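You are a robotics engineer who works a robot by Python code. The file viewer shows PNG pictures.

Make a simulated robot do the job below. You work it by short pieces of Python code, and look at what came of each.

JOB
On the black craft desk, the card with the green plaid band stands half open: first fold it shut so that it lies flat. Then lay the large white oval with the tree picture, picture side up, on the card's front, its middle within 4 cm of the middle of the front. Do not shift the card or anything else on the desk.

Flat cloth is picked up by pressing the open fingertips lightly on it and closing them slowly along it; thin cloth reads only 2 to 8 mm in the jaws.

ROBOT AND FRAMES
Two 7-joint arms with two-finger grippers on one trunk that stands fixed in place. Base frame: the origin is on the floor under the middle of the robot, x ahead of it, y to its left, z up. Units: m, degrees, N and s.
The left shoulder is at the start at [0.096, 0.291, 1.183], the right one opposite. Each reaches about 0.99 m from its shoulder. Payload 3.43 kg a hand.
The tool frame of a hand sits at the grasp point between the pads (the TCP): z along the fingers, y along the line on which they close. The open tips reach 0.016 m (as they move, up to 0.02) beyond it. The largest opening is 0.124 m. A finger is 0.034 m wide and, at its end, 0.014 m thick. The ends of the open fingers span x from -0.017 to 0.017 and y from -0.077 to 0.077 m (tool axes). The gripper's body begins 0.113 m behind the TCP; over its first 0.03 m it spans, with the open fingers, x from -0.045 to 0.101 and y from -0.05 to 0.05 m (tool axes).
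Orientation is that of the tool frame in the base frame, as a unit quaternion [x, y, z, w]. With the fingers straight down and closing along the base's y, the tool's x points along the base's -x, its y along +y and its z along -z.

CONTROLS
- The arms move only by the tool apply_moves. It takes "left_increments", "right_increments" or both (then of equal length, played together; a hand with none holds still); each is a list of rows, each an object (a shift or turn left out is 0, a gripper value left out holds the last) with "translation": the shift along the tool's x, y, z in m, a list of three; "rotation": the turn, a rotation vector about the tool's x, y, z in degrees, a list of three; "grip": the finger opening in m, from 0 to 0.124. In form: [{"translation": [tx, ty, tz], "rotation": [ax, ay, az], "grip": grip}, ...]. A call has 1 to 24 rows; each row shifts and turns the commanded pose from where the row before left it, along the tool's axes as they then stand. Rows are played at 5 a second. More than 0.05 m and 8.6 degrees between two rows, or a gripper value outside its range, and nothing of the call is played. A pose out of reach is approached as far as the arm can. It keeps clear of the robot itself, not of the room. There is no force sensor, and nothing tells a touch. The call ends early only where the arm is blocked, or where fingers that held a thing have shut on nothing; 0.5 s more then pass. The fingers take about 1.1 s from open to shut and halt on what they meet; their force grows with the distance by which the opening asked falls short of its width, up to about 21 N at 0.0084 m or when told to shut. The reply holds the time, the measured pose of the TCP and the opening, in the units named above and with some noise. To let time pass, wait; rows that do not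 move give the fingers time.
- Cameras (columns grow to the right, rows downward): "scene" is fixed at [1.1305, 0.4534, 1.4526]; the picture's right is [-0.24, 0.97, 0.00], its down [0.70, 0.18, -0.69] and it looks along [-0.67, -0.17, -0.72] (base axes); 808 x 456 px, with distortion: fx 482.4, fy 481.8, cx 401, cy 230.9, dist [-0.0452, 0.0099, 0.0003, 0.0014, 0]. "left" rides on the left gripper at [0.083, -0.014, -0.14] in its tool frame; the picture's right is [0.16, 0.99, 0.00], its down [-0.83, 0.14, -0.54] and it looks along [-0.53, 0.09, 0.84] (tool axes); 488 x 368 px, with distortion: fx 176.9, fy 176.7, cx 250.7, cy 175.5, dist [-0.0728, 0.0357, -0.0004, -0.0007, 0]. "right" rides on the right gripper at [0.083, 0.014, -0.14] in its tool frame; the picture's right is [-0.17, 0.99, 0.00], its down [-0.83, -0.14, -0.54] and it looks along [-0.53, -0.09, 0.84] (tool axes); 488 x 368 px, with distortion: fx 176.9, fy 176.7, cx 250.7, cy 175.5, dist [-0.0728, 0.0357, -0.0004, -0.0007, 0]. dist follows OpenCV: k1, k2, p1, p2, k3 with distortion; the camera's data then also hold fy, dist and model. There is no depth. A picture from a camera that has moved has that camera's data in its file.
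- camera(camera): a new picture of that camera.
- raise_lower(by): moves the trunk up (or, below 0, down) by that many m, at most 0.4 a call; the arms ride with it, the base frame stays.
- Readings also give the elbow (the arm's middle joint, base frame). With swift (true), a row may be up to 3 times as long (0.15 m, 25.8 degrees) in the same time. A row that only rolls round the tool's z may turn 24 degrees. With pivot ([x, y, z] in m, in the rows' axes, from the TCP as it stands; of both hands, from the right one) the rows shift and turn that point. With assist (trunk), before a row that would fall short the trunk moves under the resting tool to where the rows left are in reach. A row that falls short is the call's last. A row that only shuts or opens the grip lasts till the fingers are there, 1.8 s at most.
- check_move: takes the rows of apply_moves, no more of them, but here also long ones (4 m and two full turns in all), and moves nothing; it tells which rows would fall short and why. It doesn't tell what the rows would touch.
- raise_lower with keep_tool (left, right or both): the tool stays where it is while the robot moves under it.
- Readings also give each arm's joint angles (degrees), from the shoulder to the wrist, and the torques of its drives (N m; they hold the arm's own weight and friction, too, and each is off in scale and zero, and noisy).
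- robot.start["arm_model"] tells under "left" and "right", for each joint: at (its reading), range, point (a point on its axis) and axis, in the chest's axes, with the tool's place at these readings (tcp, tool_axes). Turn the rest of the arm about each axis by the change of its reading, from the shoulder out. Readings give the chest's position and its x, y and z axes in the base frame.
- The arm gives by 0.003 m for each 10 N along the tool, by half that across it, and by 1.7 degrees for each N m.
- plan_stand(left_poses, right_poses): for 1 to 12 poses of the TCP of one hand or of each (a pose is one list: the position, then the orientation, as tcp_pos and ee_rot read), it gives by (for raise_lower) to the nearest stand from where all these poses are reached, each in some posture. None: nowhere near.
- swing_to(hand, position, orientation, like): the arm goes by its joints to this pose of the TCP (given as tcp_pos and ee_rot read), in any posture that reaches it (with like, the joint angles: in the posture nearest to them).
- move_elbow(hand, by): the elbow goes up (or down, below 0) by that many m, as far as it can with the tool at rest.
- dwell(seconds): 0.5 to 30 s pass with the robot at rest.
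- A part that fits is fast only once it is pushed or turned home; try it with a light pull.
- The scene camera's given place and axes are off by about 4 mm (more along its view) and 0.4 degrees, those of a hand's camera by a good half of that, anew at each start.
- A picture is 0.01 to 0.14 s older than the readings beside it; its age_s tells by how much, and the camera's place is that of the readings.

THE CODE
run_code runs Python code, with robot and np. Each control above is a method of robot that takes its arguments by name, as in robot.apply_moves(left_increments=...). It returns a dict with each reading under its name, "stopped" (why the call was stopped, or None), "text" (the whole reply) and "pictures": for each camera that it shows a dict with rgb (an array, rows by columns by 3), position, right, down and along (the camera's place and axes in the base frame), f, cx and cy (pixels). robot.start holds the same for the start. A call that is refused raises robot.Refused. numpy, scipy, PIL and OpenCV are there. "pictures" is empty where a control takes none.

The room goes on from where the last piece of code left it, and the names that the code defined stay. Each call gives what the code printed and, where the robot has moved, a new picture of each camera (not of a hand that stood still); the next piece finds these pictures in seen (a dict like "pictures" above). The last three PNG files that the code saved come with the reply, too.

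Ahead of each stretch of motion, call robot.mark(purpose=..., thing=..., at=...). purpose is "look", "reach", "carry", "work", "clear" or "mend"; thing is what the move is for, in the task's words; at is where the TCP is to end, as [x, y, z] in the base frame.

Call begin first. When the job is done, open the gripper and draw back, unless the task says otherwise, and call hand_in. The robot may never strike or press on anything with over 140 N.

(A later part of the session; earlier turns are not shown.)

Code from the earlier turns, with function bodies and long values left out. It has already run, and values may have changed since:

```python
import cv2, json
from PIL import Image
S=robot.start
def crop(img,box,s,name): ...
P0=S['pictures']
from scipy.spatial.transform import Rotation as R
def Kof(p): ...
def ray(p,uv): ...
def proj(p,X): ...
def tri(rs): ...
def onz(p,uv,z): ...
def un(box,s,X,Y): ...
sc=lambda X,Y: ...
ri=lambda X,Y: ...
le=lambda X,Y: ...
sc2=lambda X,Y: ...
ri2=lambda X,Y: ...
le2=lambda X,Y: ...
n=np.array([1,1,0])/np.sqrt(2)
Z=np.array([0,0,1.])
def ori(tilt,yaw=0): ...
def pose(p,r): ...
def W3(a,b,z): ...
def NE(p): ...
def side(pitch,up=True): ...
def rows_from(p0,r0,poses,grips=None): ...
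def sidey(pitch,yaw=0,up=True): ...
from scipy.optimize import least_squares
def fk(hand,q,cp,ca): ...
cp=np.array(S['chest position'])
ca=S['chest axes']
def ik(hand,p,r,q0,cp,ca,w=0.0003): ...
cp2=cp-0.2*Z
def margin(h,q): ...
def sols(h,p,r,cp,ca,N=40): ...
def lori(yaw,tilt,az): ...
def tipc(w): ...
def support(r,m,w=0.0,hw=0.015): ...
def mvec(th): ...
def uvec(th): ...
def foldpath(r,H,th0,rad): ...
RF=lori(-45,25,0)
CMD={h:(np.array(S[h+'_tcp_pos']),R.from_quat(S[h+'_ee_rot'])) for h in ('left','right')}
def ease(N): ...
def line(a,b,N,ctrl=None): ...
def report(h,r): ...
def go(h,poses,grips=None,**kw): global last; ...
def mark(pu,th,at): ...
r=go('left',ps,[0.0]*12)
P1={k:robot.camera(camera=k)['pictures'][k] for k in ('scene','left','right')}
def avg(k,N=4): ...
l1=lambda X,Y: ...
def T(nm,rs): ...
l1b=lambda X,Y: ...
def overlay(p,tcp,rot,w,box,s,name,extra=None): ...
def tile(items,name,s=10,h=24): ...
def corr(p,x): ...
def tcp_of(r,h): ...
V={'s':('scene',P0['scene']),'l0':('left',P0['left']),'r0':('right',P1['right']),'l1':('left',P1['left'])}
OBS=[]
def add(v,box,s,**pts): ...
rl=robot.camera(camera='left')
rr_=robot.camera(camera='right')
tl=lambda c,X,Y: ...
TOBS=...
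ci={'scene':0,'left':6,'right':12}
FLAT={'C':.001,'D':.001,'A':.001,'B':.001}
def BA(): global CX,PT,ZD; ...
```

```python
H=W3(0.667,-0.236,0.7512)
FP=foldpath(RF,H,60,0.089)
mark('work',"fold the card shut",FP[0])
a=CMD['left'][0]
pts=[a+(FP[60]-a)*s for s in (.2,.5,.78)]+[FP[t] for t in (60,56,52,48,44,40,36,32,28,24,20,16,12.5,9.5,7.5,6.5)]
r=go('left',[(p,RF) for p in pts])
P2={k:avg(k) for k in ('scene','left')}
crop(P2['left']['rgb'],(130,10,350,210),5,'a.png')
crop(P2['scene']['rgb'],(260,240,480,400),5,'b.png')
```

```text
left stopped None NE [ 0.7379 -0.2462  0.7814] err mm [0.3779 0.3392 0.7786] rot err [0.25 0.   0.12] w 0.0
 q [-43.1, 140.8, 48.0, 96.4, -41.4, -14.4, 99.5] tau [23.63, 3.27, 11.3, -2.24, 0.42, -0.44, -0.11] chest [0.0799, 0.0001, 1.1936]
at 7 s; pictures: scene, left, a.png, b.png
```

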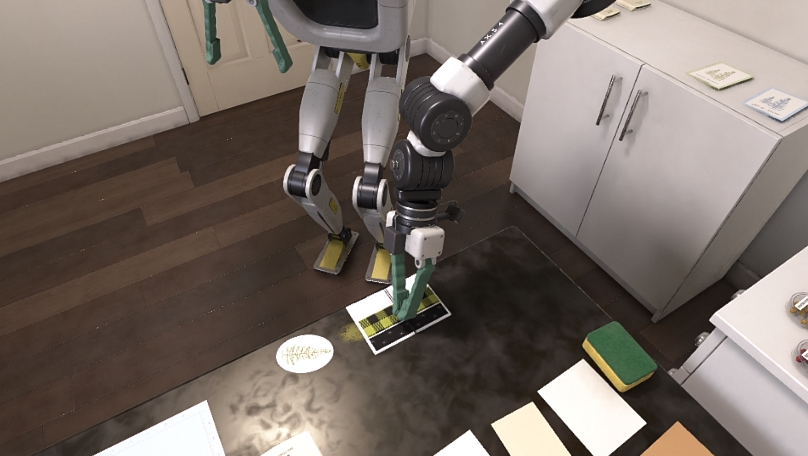

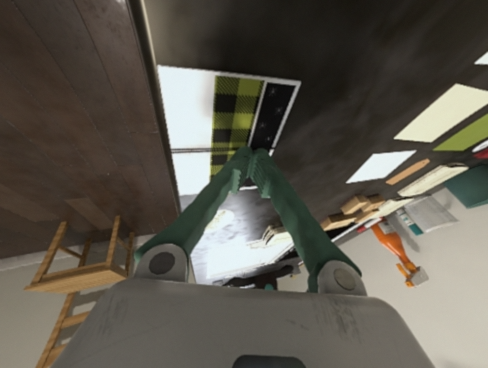

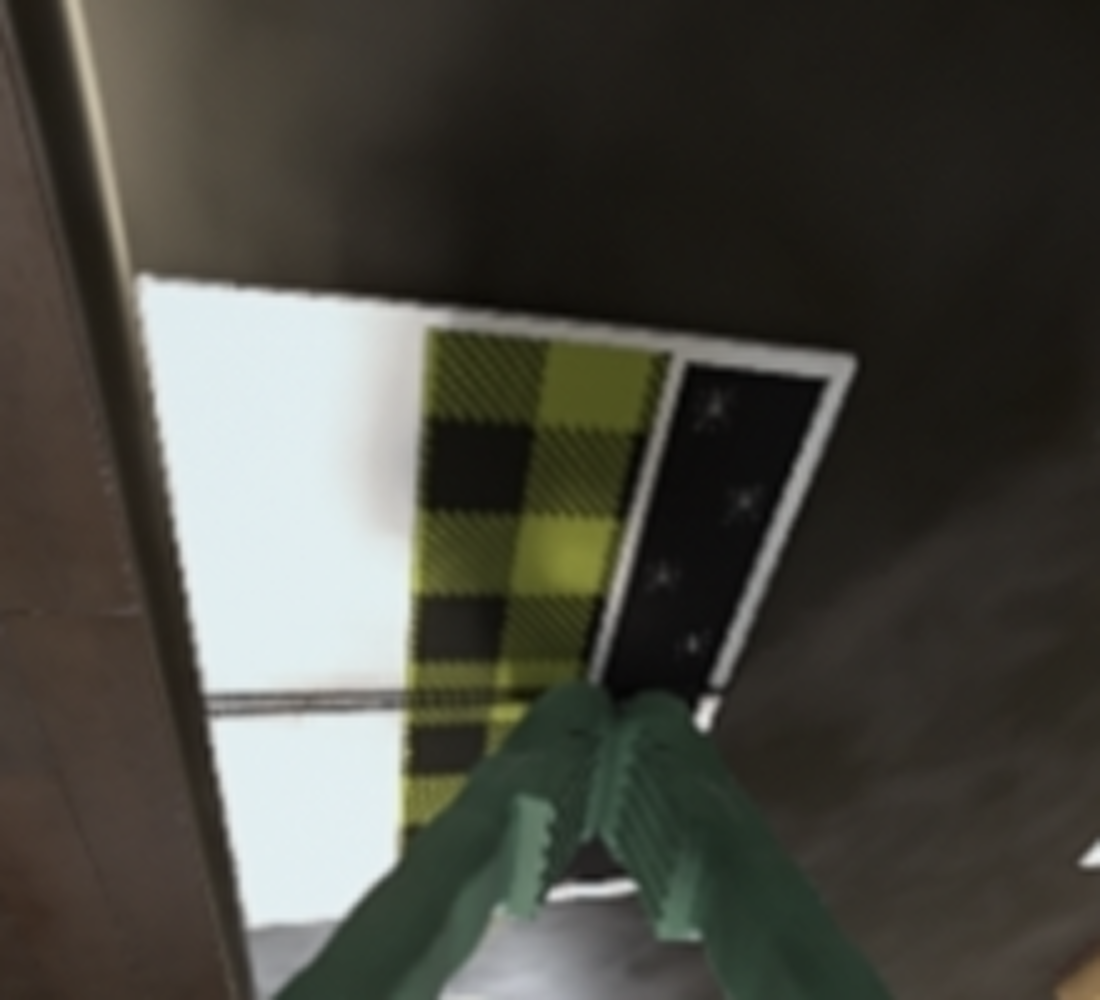

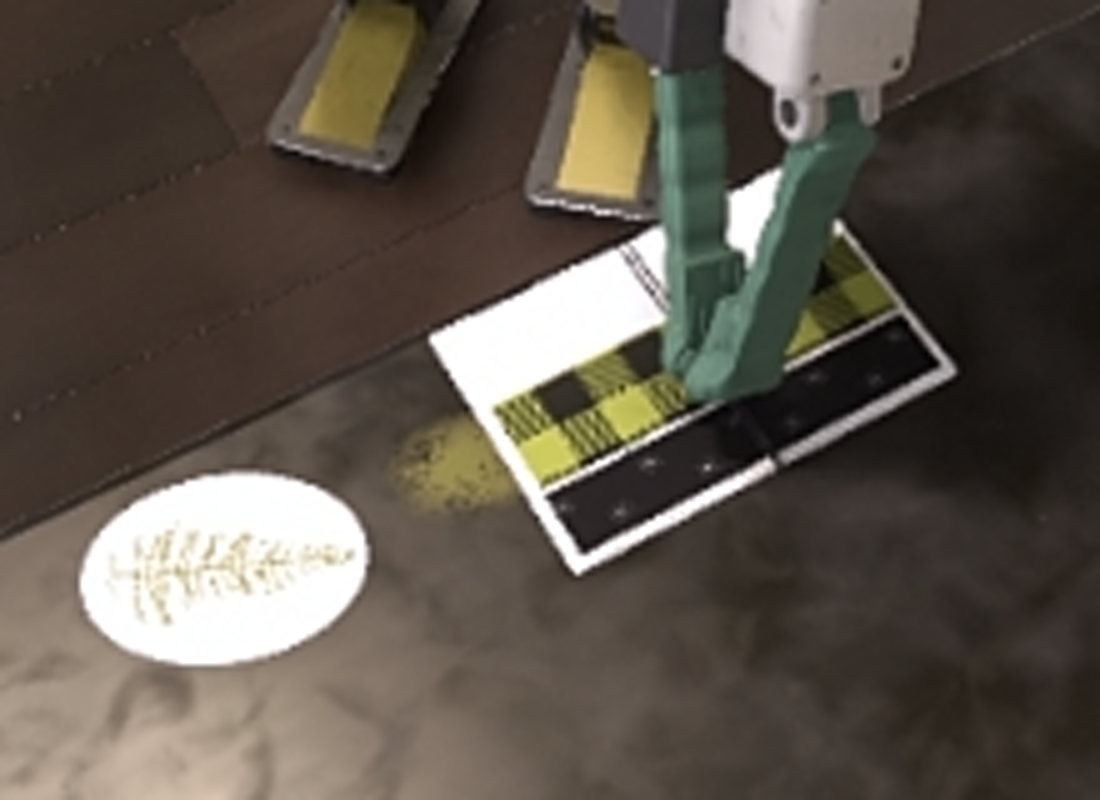

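```python
V['l2']=('left',P2['left'])
add('l2',(130,10),5,B=(138,273),A=(248,930),E2=(858,355))
add('s',(260,240),5,E2=(958,371))
TOBS.append((P0['scene'],'scene',tcp_of(r,'left'),-1,1,np.array(un((260,240),5,788,113))))
BA()
SC=corr(P0['scene'],CX['scene'])
def oval_scene(img,zz,box=(270,325,340,380)):
    s=6
    im=cv2.resize(np.ascontiguousarray(img[box[1]:box[3],box[0]:box[2]]),None,fx=s,fy=s,interpolation=cv2.INTER_CUBIC).min(2)
    cs,_=cv2.findContours((im>200).astype(np.uint8),cv2.RETR_EXTERNAL,cv2.CHAIN_APPROX_NONE)
    c=max(cs,key=cv2.contourArea)[::4,0]
    Wp=np.array([NE(onz(SC,un(box,s,*q),zz)) for q in c])
    print('ellipse',cv2.fitEllipse((Wp[:,:2]*1000).astype(np.float32)),'nearest',Wp[Wp[:,0].argmin()],'far',Wp[:,0].max())
    return Wp
OW=oval_scene(P2['scene']['rgb'],ZD+.001)
for q in [(0,541),(230,430),(400,346),(1098,12)]: print(NE(onz(SC,un((260,240),5,*q),ZD)))
L2=corr(P2['left'],CX['left'])
for q in [(78,10),(110,160),(250,990)]: print(NE(onz(L2,un((130,10),5,*q),ZD)))
o,d=ray(L2,un((130,10),5,25,160));print('desk underside',NE(o+d*(.662-o@n)/(d@n)))
```

```text
rms 0.7078181593387606 2.6518695827628846 pivot [ 0.014   0.038  -0.1052] desk 0.7507029255697716 0.0017512495623877827
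scene [ 0.5696  7.4755 -1.732 ] [-0.2025 -0.3873 -0.0006]
left [-0.8012  0.3691 -3.4544] [-0.219   0.1024 -0.037 ]
right [-4.3887  3.0204  3.0051] [-0.1046 -0.108   0.0272]
A [ 0.6665 -0.3252  0.7524]
B [ 0.667  -0.1751  0.7516]
C [ 0.7719 -0.1748  0.7517]
D [ 0.7725 -0.3236  0.7517]
E [ 0.7201 -0.1754  0.8429]
E2 [ 0.7712 -0.1747  0.7523]
F [ 0.7203 -0.3256  0.843 ]
ellipse ((711.1262817382812, -420.302490234375), (67.9246826171875, 91.45775604248047), 154.5806427001953) nearest [ 0.6745 -0.4355  0.7517] far 0.7478070760999582
[ 0.6647 -0.4798  0.7507]
[ 0.664  -0.3981  0.7507]
[ 0.6628 -0.3339  0.7507]
[ 0.662  -0.0326  0.7507]
[ 0.6656 -0.1519  0.7507]
[ 0.6658 -0.1645  0.7507]
[ 0.6635 -0.361   0.7507]
desk underside [ 0.662  -0.1585  0.7755]
at 7 s; pictures: none, as the robot has not moved
```

```python
q=np.array(r['left_joint angles'])
for park in (W3(.74,-.08,.88),W3(.74,-.04,.88),W3(.72,0,.90)):
    qa,ea=ik('left',park,RF,q,cp,ca);qb,eb=ik('left',park,RF,qa,cp-.1*Z,ca);qc,ec=ik('left',park,RF,qb,cp2,ca)
    print(park,qa.round(),qc.round(),round(ec,4),fk('left',qc,cp2,ca)[2][3])
    print(robot.check_move(left_increments=rows_from(*CMD['left'],[(park,RF),(park+.2*Z,RF)]))['text'])
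Rr=[pose(W3(.675,-.42,.70),side(30,False)),pose(W3(.645,-.43,.751),side(0,False)),pose(W3(.645,-.26,.753),side(0,False)),pose(W3(.69,-.26,.775),side(30,False))]
print(robot.plan_stand(right_poses=Rr)['text'])
```

```text
[0.5798 0.4667 0.88  ] [-12. 117.  29. 119. -47. -11.  91.] [  4. 117.  48. 115. -74.  10.  92.] 0.0 [0.2131 0.6225 1.1422]
every row is in reach
[0.5515 0.495  0.88  ] [ -6. 109.  27. 121. -51. -12.  86.] [ 15. 114.  37. 117. -74.  11.  89.] 0.0 [0.1757 0.6358 1.1369]
every row is in reach
[0.5091 0.5091 0.9   ] [ 17. 103.   9. 127. -57. -11.  84.] [ 35. 115.  20. 122. -72.  16.  89.] 0.0 [0.1238 0.6357 1.1542]
every row is in reach
by: -0.2
at 7 s; pictures: scene
```

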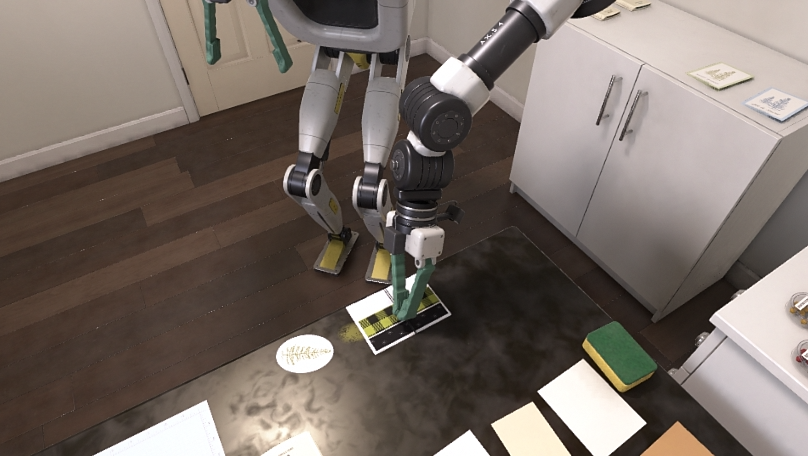

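```python
park=W3(.68,-.07,.88)
qa,ea=ik('left',park,RF,q,cp,ca);qb,eb=ik('left',park,RF,qa,cp-.1*Z,ca);qc,ec=ik('left',park,RF,qb,cp2,ca);print(qc.round(),ec)
ck=robot.check_move(left_increments=rows_from(*CMD['left'],[(park,RF),(park+.2*Z,RF)]))['text'];print(ck)
if 'every row' in ck:
    mark('clear','the shut card',park)
    r=go('left',line(CMD['left'],(park,RF),9,ctrl=CMD['left'][0]+W3(-.01,.03,.08)),[None,None]+[.124]*7)
    mark('reach','the large white oval',W3(.67,-.42,.74))
    r=robot.raise_lower(by=-0.2,keep_tool='left');print(r['text'])
```

```text
[ 22. 124.  28. 127. -63.  12. 104.] 9.873673416959539e-08
every row is in reach
left stopped None NE [ 0.6798 -0.0694  0.8793] err mm [-0.1875  0.5621 -0.7   ] rot err [ 0.05 -0.28 -0.07] w 0.124
 q [-18.7, 110.5, 42.5, 129.9, -58.3, -18.8, 98.2] tau [13.52, 10.9, 11.67, -1.21, 0.28, -0.42, 0.02] chest [0.08, 0.0002, 1.1933]
t: 12.8
left_tcp_pos: [0.5311, 0.4309, 0.8794]
left_ee_rot: [0.374, 0.902, 0.084, 0.201]
left_width: 0.124
left_joint angles: [23.5, 110.1, 53.2, 135.4, -84.1, 13.7, 106.3]
left_joint torques: [9.88, 15.4, 10.12, -4.63, 0.33, -0.65, -0.06]
left_elbow: [0.2208, 0.6422, 1.1141]
right_tcp_pos: [0.4342, -0.0015, 0.8507]
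right_ee_rot: [-0.001, 1.0, 0.0, 0.0]
right_width: 0.1241
right_joint angles: [164.5, 3.7, -82.7, 116.1, -83.7, 31.1, -153.9]
right_joint torques: [18.23, 2.5, 7.12, -5.27, 0.02, 0.23, 0.09]
right_elbow: [0.4757, -0.2841, 1.174]
trunk travel left (down, up): [-0.135, 0.456]
chest position: [0.1329, -0.0006, 0.9883]
chest axes: [[0.7198, 0.0, -0.6942], [0.0, 1.0, -0.0001], [0.6942, 0.0001, 0.7198]]
at 13 s; pictures: scene, right, left
```

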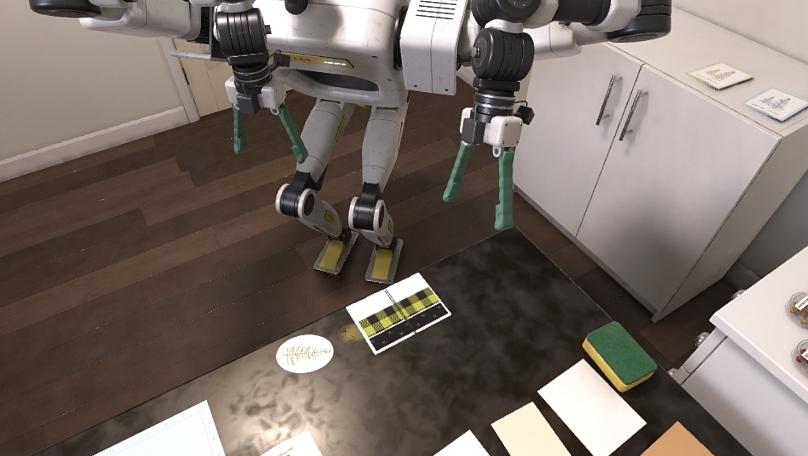

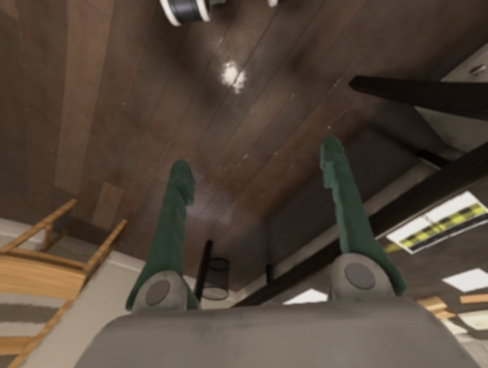

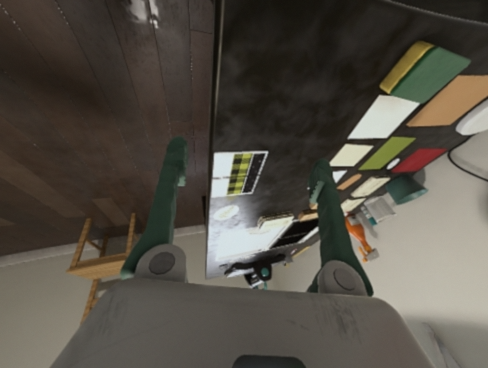

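```python
cp3=np.array(r['chest position']);ca3=r['chest axes']
CMD['right']=tcp_of(r,'right')
r3=r
for up in (True,False):
  for yaw in (0,):
    seq=[(W3(.62,-.42,.75),side(30,up)),(W3(.667,-.42,.702),side(30,up)),(W3(.632,-.42,.702),side(30,up)),(W3(.642,-.435,.751),side(0,up)),(W3(.642,-.35,.79),sidey(0,yaw/2,up)),(W3(.642,-.265,.753),sidey(0,yaw,up)),(W3(.68,-.265,.775),sidey(30,yaw,up))]
    print(up,yaw,robot.check_move(right_increments=rows_from(*CMD['right'],seq))['text'])
    q=np.array(r['right_joint angles']) if up else np.array([100,5,-70,85,-25,-35,-25.])
    for p_,r_ in seq:
        q,er=ik('right',p_,r_,q,cp3,ca3);print('  ',q.round(),round(er,4),fk('right',q,cp3,ca3)[2][3])
P3={k:avg(k) for k in ('left','right')}
crop(P3['left']['rgb'],(180,130,320,250),8,'a.png')
crop((255*(P3['right']['rgb']/255.)**.6).astype(np.uint8),(220,120,488,320),4,'b.png')
```

```text
True 0 right hand would fall short: row 5, 6, 7 (row 5: the arm would meet the robot's body; short by 0.038 m and 0.0 degrees; the last pose is in reach with the trunk moved by 0.2 m; with assist the robot looks for a place from which the rows are in reach)
   [ 140.   10. -107.   98.  -23.  -34. -153.] 0.0 [ 0.5304 -0.331   1.0023]
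   [ 134.    4. -109.   85.  -17.  -30. -159.] 0.0 [ 0.5333 -0.2902  0.962 ]
   [ 134.    9. -110.   93.  -17.  -34. -159.] 0.0 [ 0.5324 -0.3192  0.965 ]
   [ 139.   -1. -145.   88.   48.  -45. -170.] 0.0028 [ 0.5323 -0.2635  0.9834]
   [ 144.   -8. -141.   96.   44.  -56. -170.] 0.0 [ 0.5238 -0.2173  1.0175]
   [ 140.  -19. -143.   92.   46.  -65. -170.] 0.0 [ 0.505  -0.1466  0.9875]
   [ 133.  -10.  -93.   86.  -39.  -42. -149.] 0.0 [ 0.5204 -0.192   0.9679]
False 0 right hand would fall short: row 1, 2, 3, 4, 5, 6, 7 (row 1: joint 1, 7 at its end (1 is at the shoulder); short by 0.295 m and 119.0 degrees; another posture of the arm reaches the last pose; with assist the robot looks for a place from which the rows are in reach)
   [110.  11. -68.  97. -41. -44.  -2.] 0.0 [ 0.5012 -0.3364  0.8266]
   [108.   6. -74.  84. -29. -39. -11.] 0.0 [ 0.4995 -0.3033  0.8165]
   [107.  11. -73.  92. -30. -42.  -9.] 0.0 [ 0.4935 -0.3331  0.8084]
   [ 92.  13. -74.  92.  14. -23. -44.] 0.0 [ 0.4391 -0.3479  0.7278]
   [ 94.   7. -78.  98.  21. -34. -49.] 0.0 [ 0.4453 -0.3042  0.7292]
   [ 83.  -3. -79.  94.  29. -32. -64.] 0.0 [ 0.3931 -0.2397  0.6812]
   [ 99. -13. -60.  86. -34. -62. -21.] 0.0 [ 0.4598 -0.1761  0.7792]
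at 13 s; pictures: scene, a.png, b.png
```

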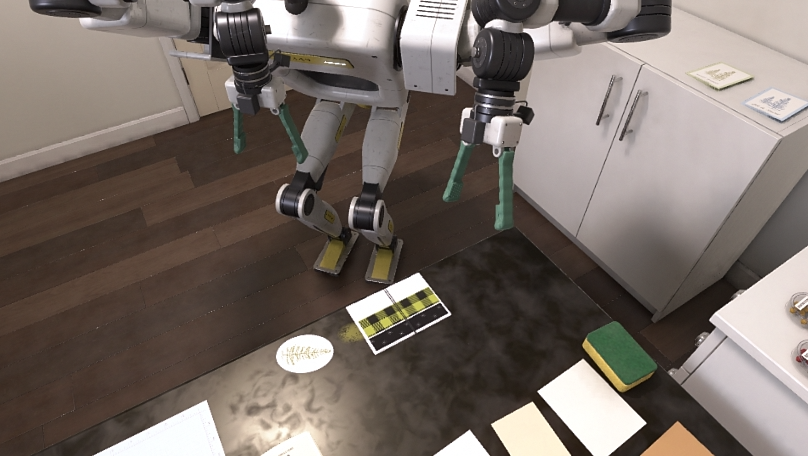

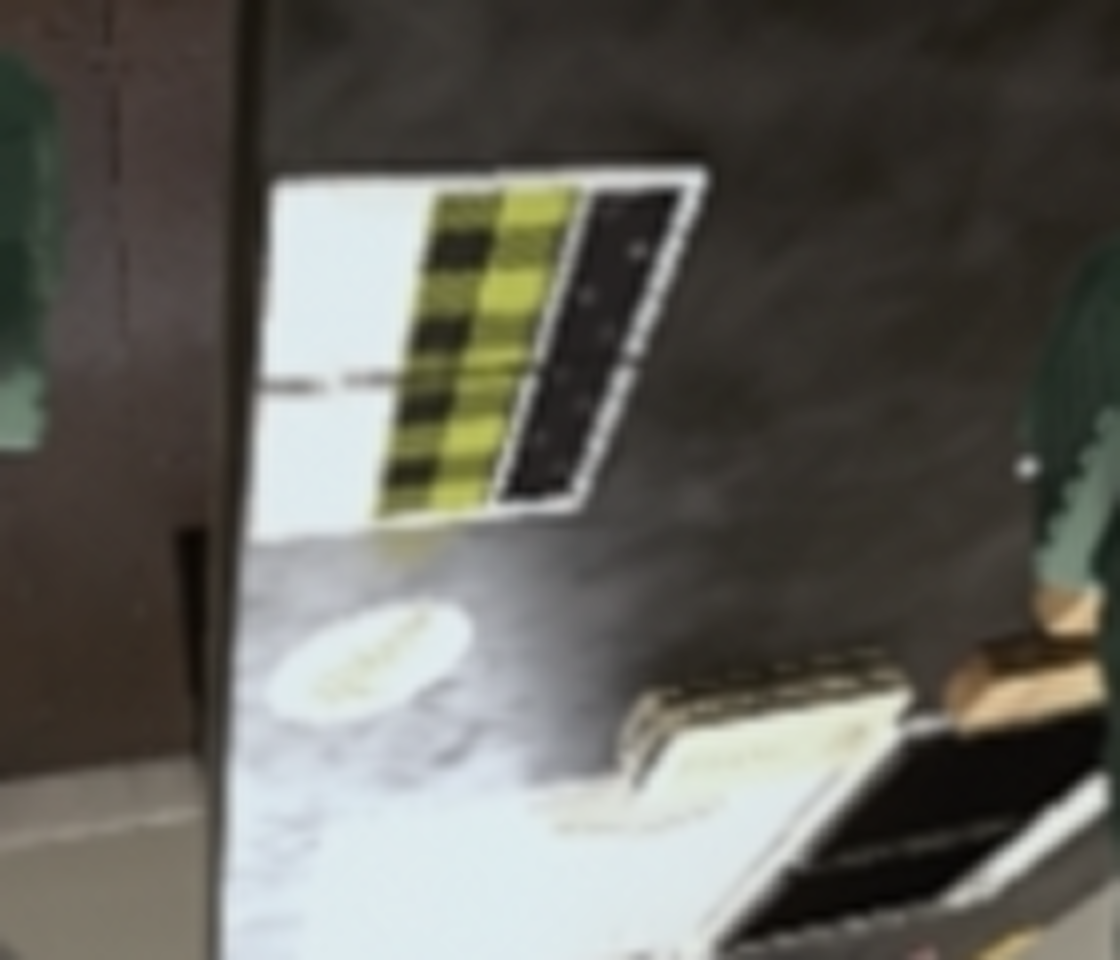

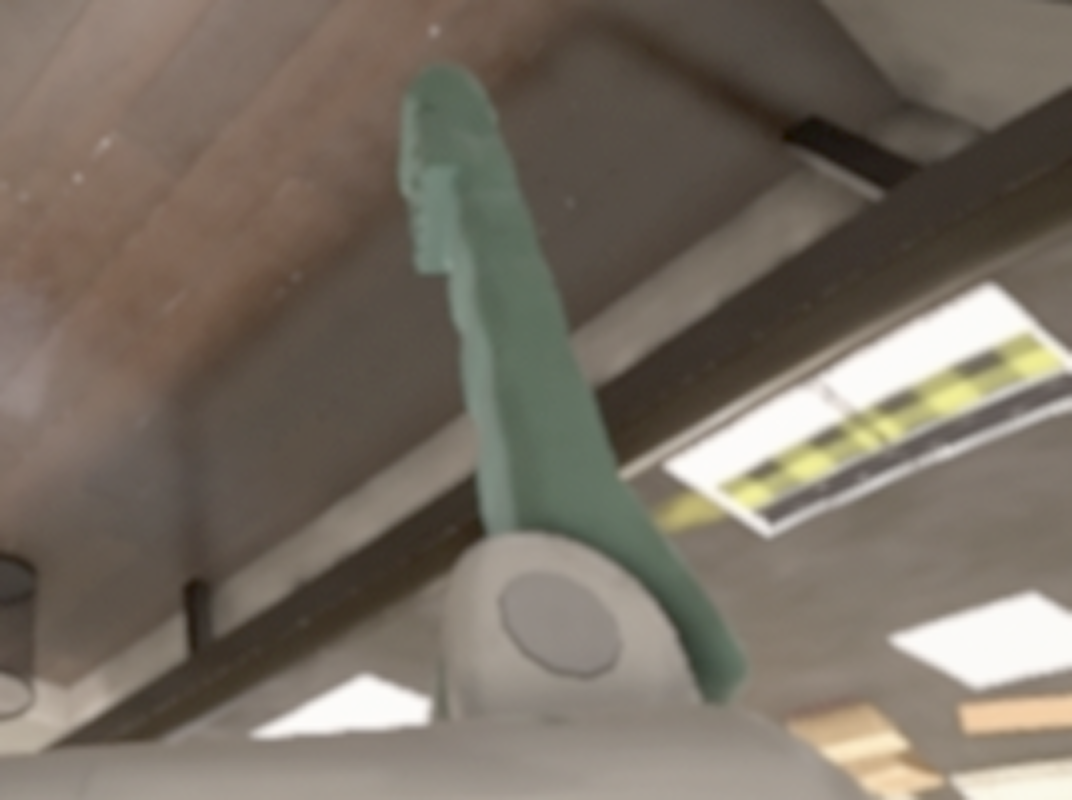

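```python
preR=W3(.61,-.42,.745);RD=side(30,False)
q0=np.array(r3['right_joint angles'])
qT,er=ik('right',preR,RD,np.array([110,11,-68,97,-41,-44,-2.]),cp3,ca3);print(qT,er)
for s in np.linspace(0,1,11):
    p_,Rm,pts=fk('right',q0+(qT-q0)*s,cp3,ca3)
    print(round(s,1),NE(p_),NE(p_+Rm@[0,.07,.016]),NE(p_+Rm@[0,-.07,.016]),NE(pts[3]))
print(robot.plan_stand(right_poses=Rr+[pose(preR,RD),pose(W3(.645,-.35,.78),side(0,False))])['text'])
```

```text
[108.6339  12.3426 -68.3773  98.5887 -40.3174 -45.0188  -2.1067] 6.72196798053757e-09
0.0 [ 0.3052 -0.3085  0.8507] [ 0.3547 -0.259   0.8347] [ 0.2557 -0.3581  0.8348] [ 0.1366 -0.539   1.1741]
0.1 [ 0.346  -0.2878  0.839 ] [ 0.4079 -0.2518  0.8339] [ 0.2875 -0.3201  0.8124] [ 0.1449 -0.5557  1.1417]
0.2 [ 0.3867 -0.27    0.8324] [ 0.4563 -0.2529  0.8359] [ 0.3241 -0.2797  0.7986] [ 0.1508 -0.57    1.1078]
0.3 [ 0.4271 -0.2577  0.83  ] [ 0.4984 -0.2632  0.8368] [ 0.3665 -0.242   0.7948] [ 0.1543 -0.582   1.0726]
0.4 [ 0.4667 -0.2533  0.8299] [ 0.5326 -0.2815  0.8333] [ 0.415  -0.213   0.8006] [ 0.1553 -0.5915  1.0365]
0.5 [ 0.5044 -0.2585  0.8298] [ 0.5585 -0.3052  0.8229] [ 0.4682 -0.1987  0.8134] [ 0.1538 -0.5985  0.9999]
0.6 [ 0.5391 -0.2739  0.8269] [ 0.5761 -0.3313  0.8047] [ 0.5232 -0.2039  0.8286] [ 0.1498 -0.6029  0.9632]
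0.7 [ 0.569  -0.2993  0.8188] [ 0.5863 -0.3567  0.7793] [ 0.5756 -0.231   0.84  ] [ 0.1432 -0.6048  0.9266]
0.8 [ 0.5922 -0.3336  0.8033] [ 0.5909 -0.3798  0.7484] [ 0.6195 -0.2794  0.8416] [ 0.134  -0.6042  0.8906]
0.9 [ 0.6065 -0.3748  0.7789] [ 0.5914 -0.4004  0.7136] [ 0.649  -0.3448  0.8284] [ 0.1224 -0.6012  0.8554]
1.0 [ 0.61  -0.42   0.745] [ 0.5889 -0.42    0.6764] [ 0.6589 -0.42    0.7976] [ 0.1084 -0.5958  0.8215]
by: 0.0
at 13 s; pictures: scene
```

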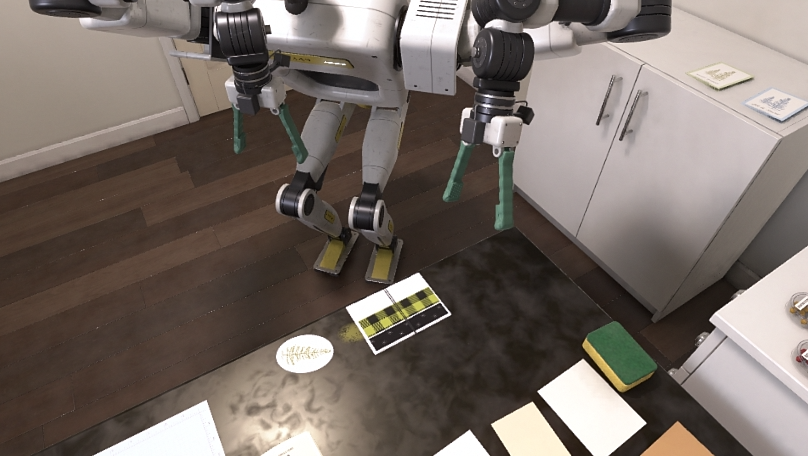

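```python
qT,er=ik('right',preR,RD,np.array([103,9,-60,98,-42,-49,-10.]),cp3,ca3);print(qT,er)
mark('reach','the large white oval',W3(.664,-.42,.702))
r=robot.swing_to(hand='right',position=[float(v) for v in preR],orientation=[float(v) for v in RD.as_quat()],like=[float(v) for v in qT])
CMD['right']=(preR,RD);report('right',r);r4=r
seq=[(W3(.667,-.42,.702),RD),(W3(.632,-.42,.702),RD),(W3(.642,-.435,.751),side(0,False)),(W3(.642,-.35,.78),side(0,False)),(W3(.642,-.265,.753),side(0,False)),(W3(.66,-.265,.76),side(30,False))]
print(robot.check_move(right_increments=rows_from(*CMD['right'],seq))['text'])
P4={k:avg(k) for k in ('left','right','scene')}
crop(P4['right']['rgb'],(90,90,330,290),5,'a.png')
crop(P4['scene']['rgb'],(180,200,420,400),5,'b.png')
crop(P4['left']['rgb'],(150,140,290,260),8,'c.png')
```

```text
[102.6096  10.1558 -60.4605  98.2928 -43.1978 -47.8437  -8.5992] 8.404550580057311e-09
right stopped None NE [ 0.6097 -0.4193  0.7444] err mm [-0.3325  0.6857 -0.6   ] rot err [ 0.07 -0.12  0.02] w 0.1241
 q [102.5, 10.2, -60.4, 98.4, -43.2, -47.9, -8.7] tau [24.79, -5.22, 7.74, 4.49, 1.7, 0.15, 0.06] chest [0.1326, -0.0006, 0.9881]
every row is in reach
at 17 s; pictures: scene, right, a.png, b.png, c.png
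```

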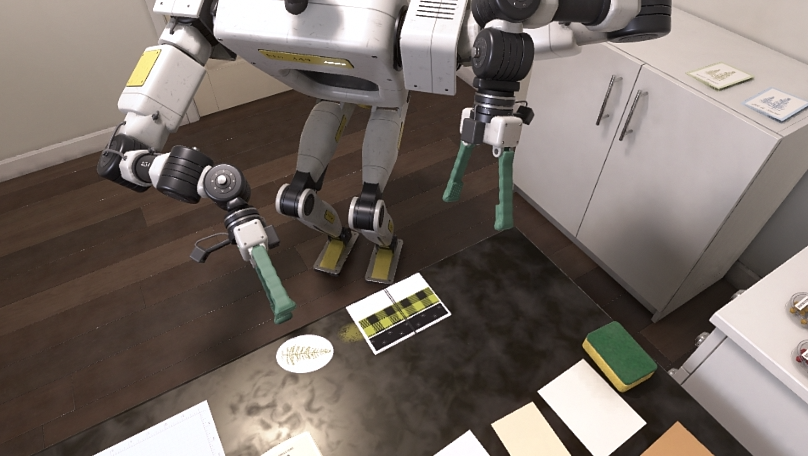

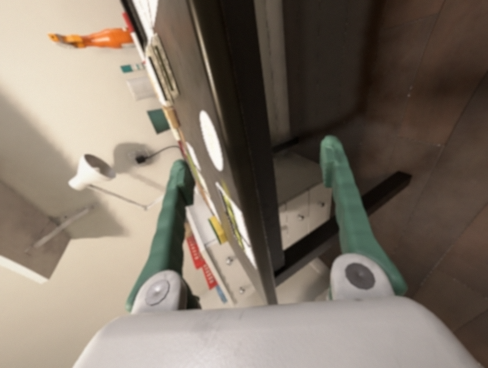

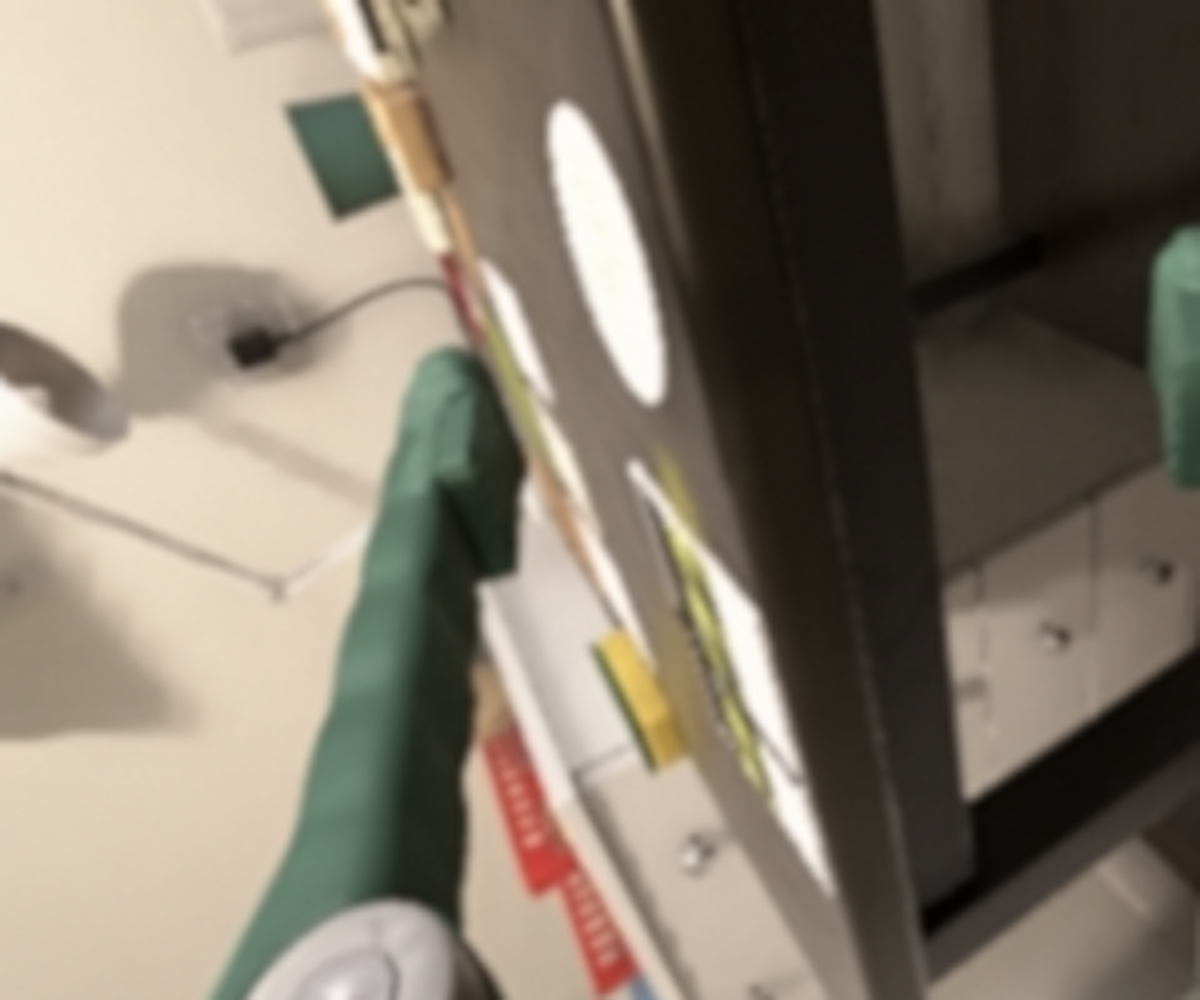

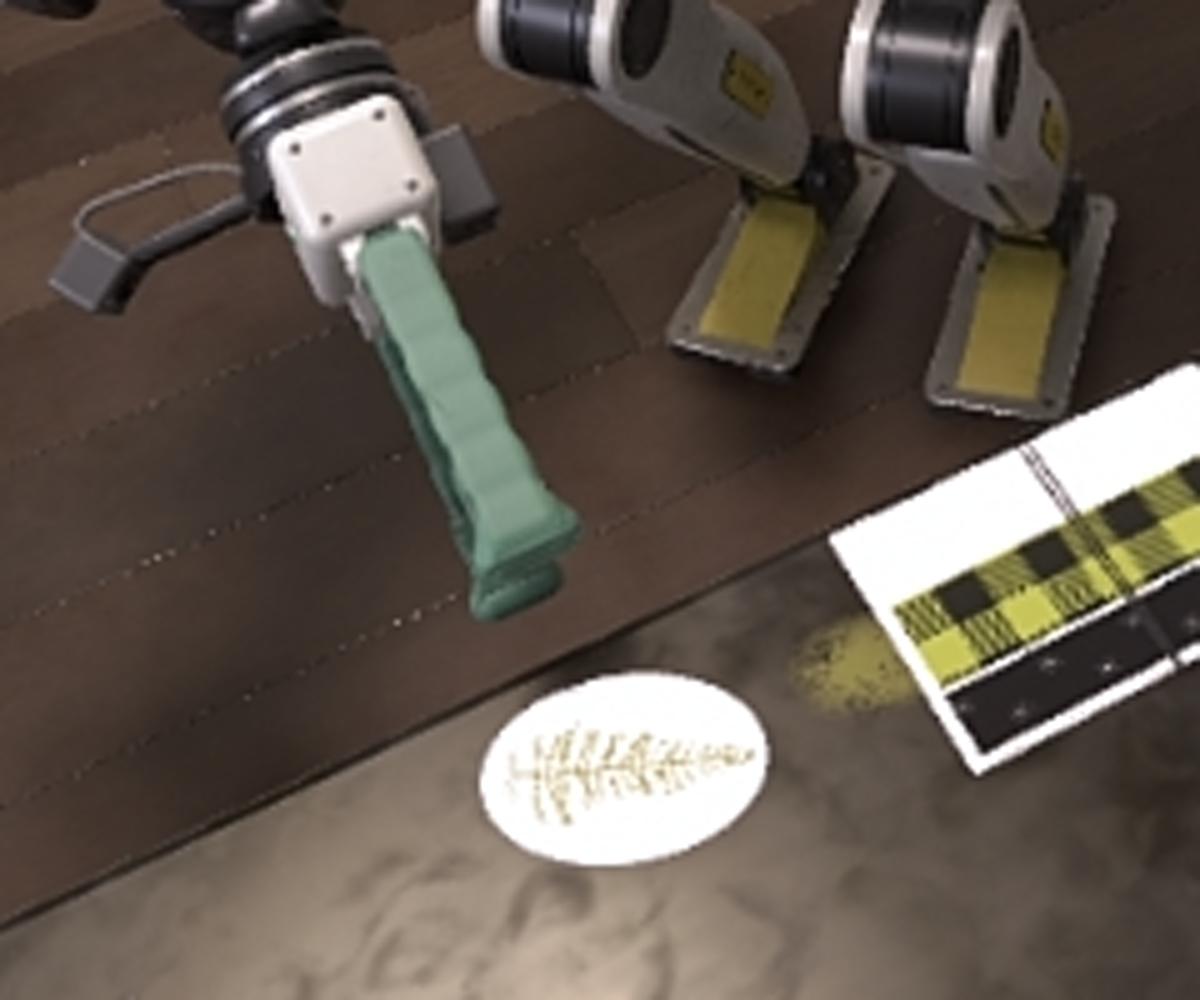

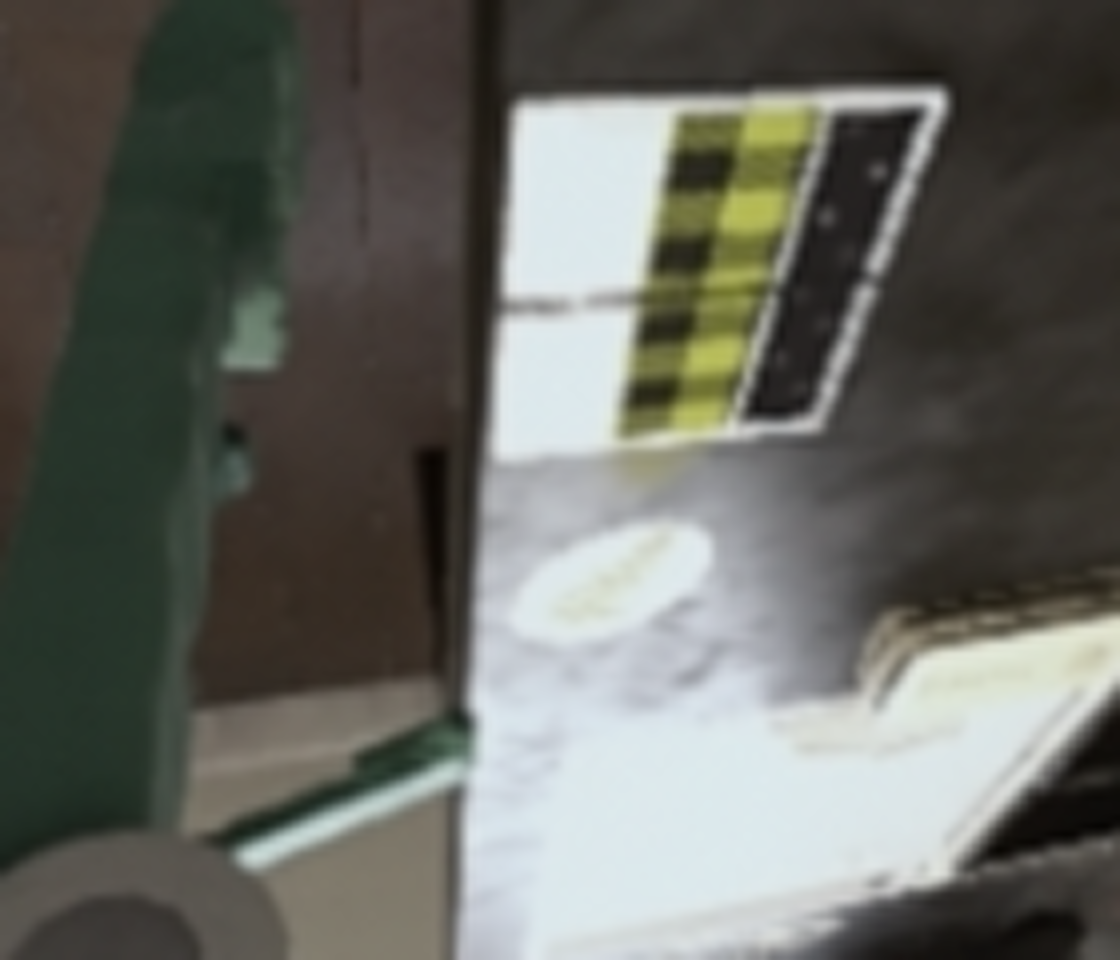

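```python
V['r3']=('right',P3['right']);V['l3']=('left',P3['left']);V['r4']=('right',P4['right'])
add('r3',(220,120),4,B=(993,281),A=(662,466),F2=(769,538),p7=(886,639),p6=(1033,589))
add('l3',(180,130),8,B=(272,180),A=(247,541),E2=(710,166),F2=(581,511))
add('r4',(90,90),5,A=(757,607),B=(836,899),F2=(627,453))
add('s',(260,240),5,F2=(578,575))
BA()
SC=corr(P0['scene'],CX['scene'])
OW=oval_scene(P4['scene']['rgb'],ZD+.001)
R4=corr(P4['right'],CX['right'])
edge=np.array([W3(.662,b,ZD) for b in np.arange(-.55,-.15,.01)])
ow3=np.array([W3(*w) for w in OW[::4]])
overlay(R4,*tcp_of(r4,'right'),.126,(150,95,270,225),8,'a.png',np.vstack([ow3,edge]))
overlay(dict(SC,rgb=P4['scene']['rgb']),*tcp_of(r4,'right'),.126,(250,285,370,385),9,'b.png',np.vstack([ow3,edge]))
```

```text
rms 0.7622503454624234 3.8382327159780516 pivot [ 0.014   0.038  -0.1053] desk 0.7502259395003126 0.0009357174408593325
scene [ 0.7303  6.3968 -2.6957] [-0.297  -0.412   0.0052]
left [-0.8121  0.3542 -3.573 ] [-0.225   0.0836 -0.088 ]
right [-4.443   3.1474  2.9138] [ 0.0066 -0.0585  0.0215]
A [ 0.6664 -0.3263  0.7519]
B [ 0.6668 -0.1749  0.7514]
C [ 0.7721 -0.1749  0.7512]
D [ 0.7727 -0.3241  0.7512]
E [ 0.7202 -0.1755  0.8426]
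E2 [ 0.7718 -0.1746  0.7515]
F [ 0.7203 -0.3259  0.8428]
F2 [ 0.7737 -0.3255  0.754 ]
ellipse ((711.224365234375, -420.91412353515625), (67.65424346923828, 91.6221923828125), 154.9484100341797) nearest [ 0.6748 -0.4363  0.7512] far 0.7478434486370068
at 17 s; pictures: a.png, b.png
```

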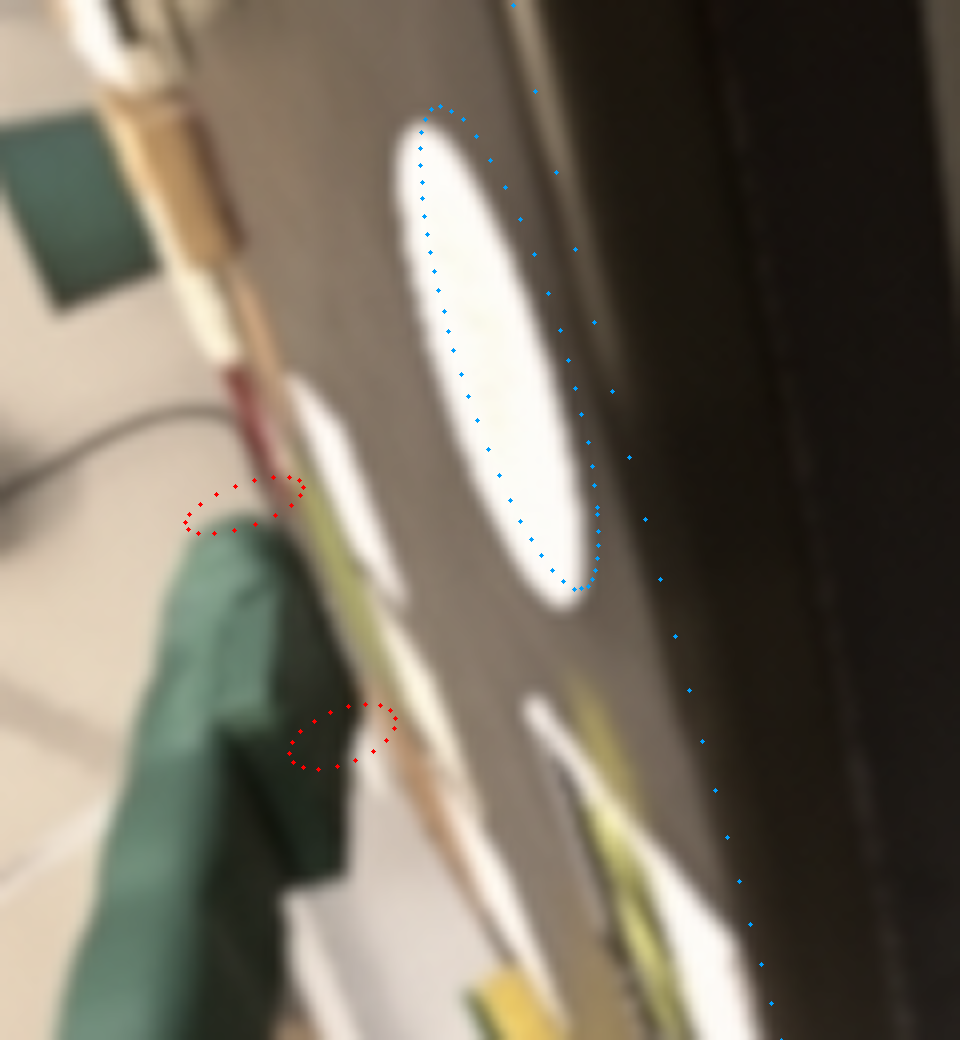

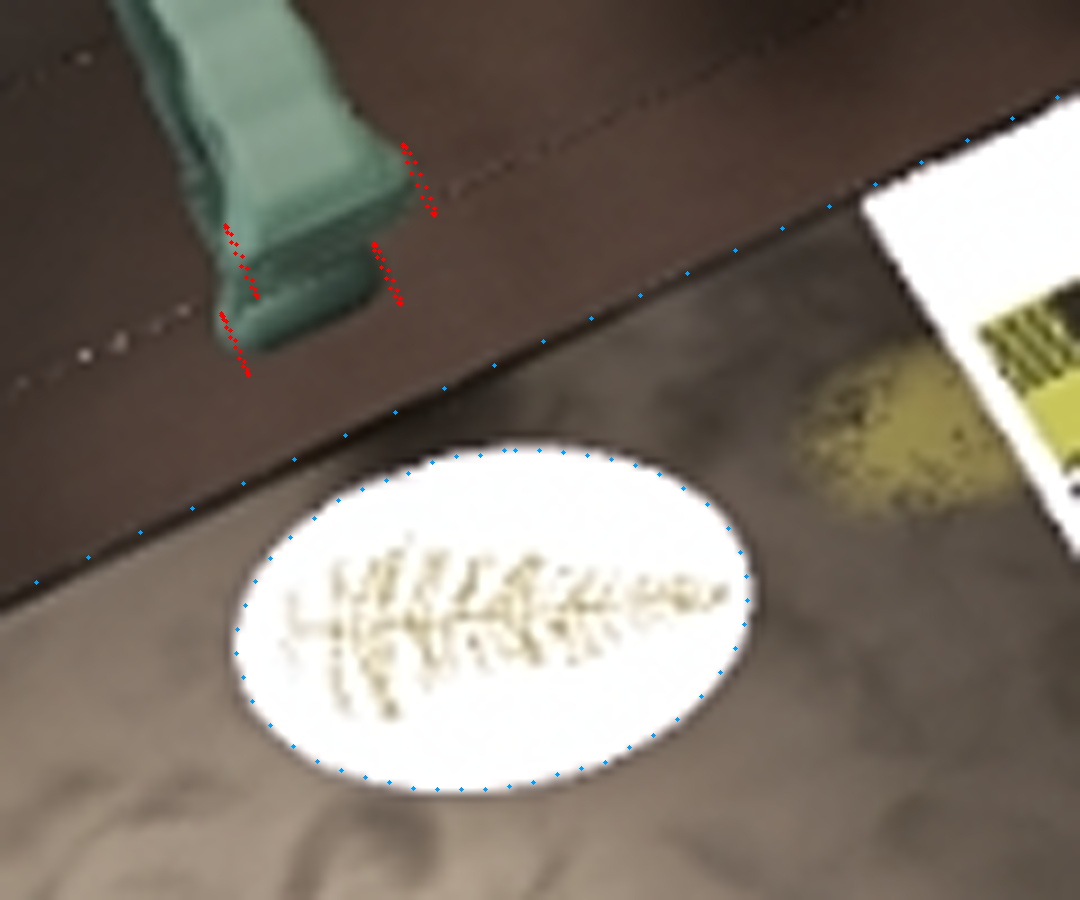

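```python
def tcp_for_tip(c,rot,w,sy=-1):
    y,zc=tipc(w);return c-rot.apply([0,sy*y,zc])
hov=tcp_for_tip(W3(.712,-.421,.7515+.007+.006),RD,.126)
print(NE(hov),NE(hov+RD.apply([0,.07,.009])))
mark('reach','the large white oval',hov-.007*Z)
r=go('right',line(CMD['right'],(hov,RD),8,ctrl=hov+W3(-.008,0,.03)));r5=r
P5={k:avg(k) for k in ('left','right','scene')}
R5=corr(P5['right'],CX['right'])
overlay(R5,*tcp_of(r5,'right'),.126,(140,110,240,230),9,'a.png',np.vstack([ow3,edge]))
crop(P5['scene']['rgb'],(250,285,370,385),9,'b.png')
crop(P5['left']['rgb'],(170,170,270,250),10,'c.png')
```

```text
[ 0.6692 -0.421   0.7084] [ 0.6419 -0.421   0.6433]
right stopped None NE [ 0.6683 -0.4212  0.7087] err mm [-0.8659 -0.2235  0.291 ] rot err [-0.02 -0.09  0.  ] w 0.1241
 q [103.4, 4.6, -65.2, 84.0, -31.5, -41.9, -18.7] tau [25.39, -6.44, 7.48, 5.22, 1.89, 0.53, 0.17] chest [0.1327, -0.0007, 0.9881]
at 19 s; pictures: scene, right, a.png, b.png, c.png
```

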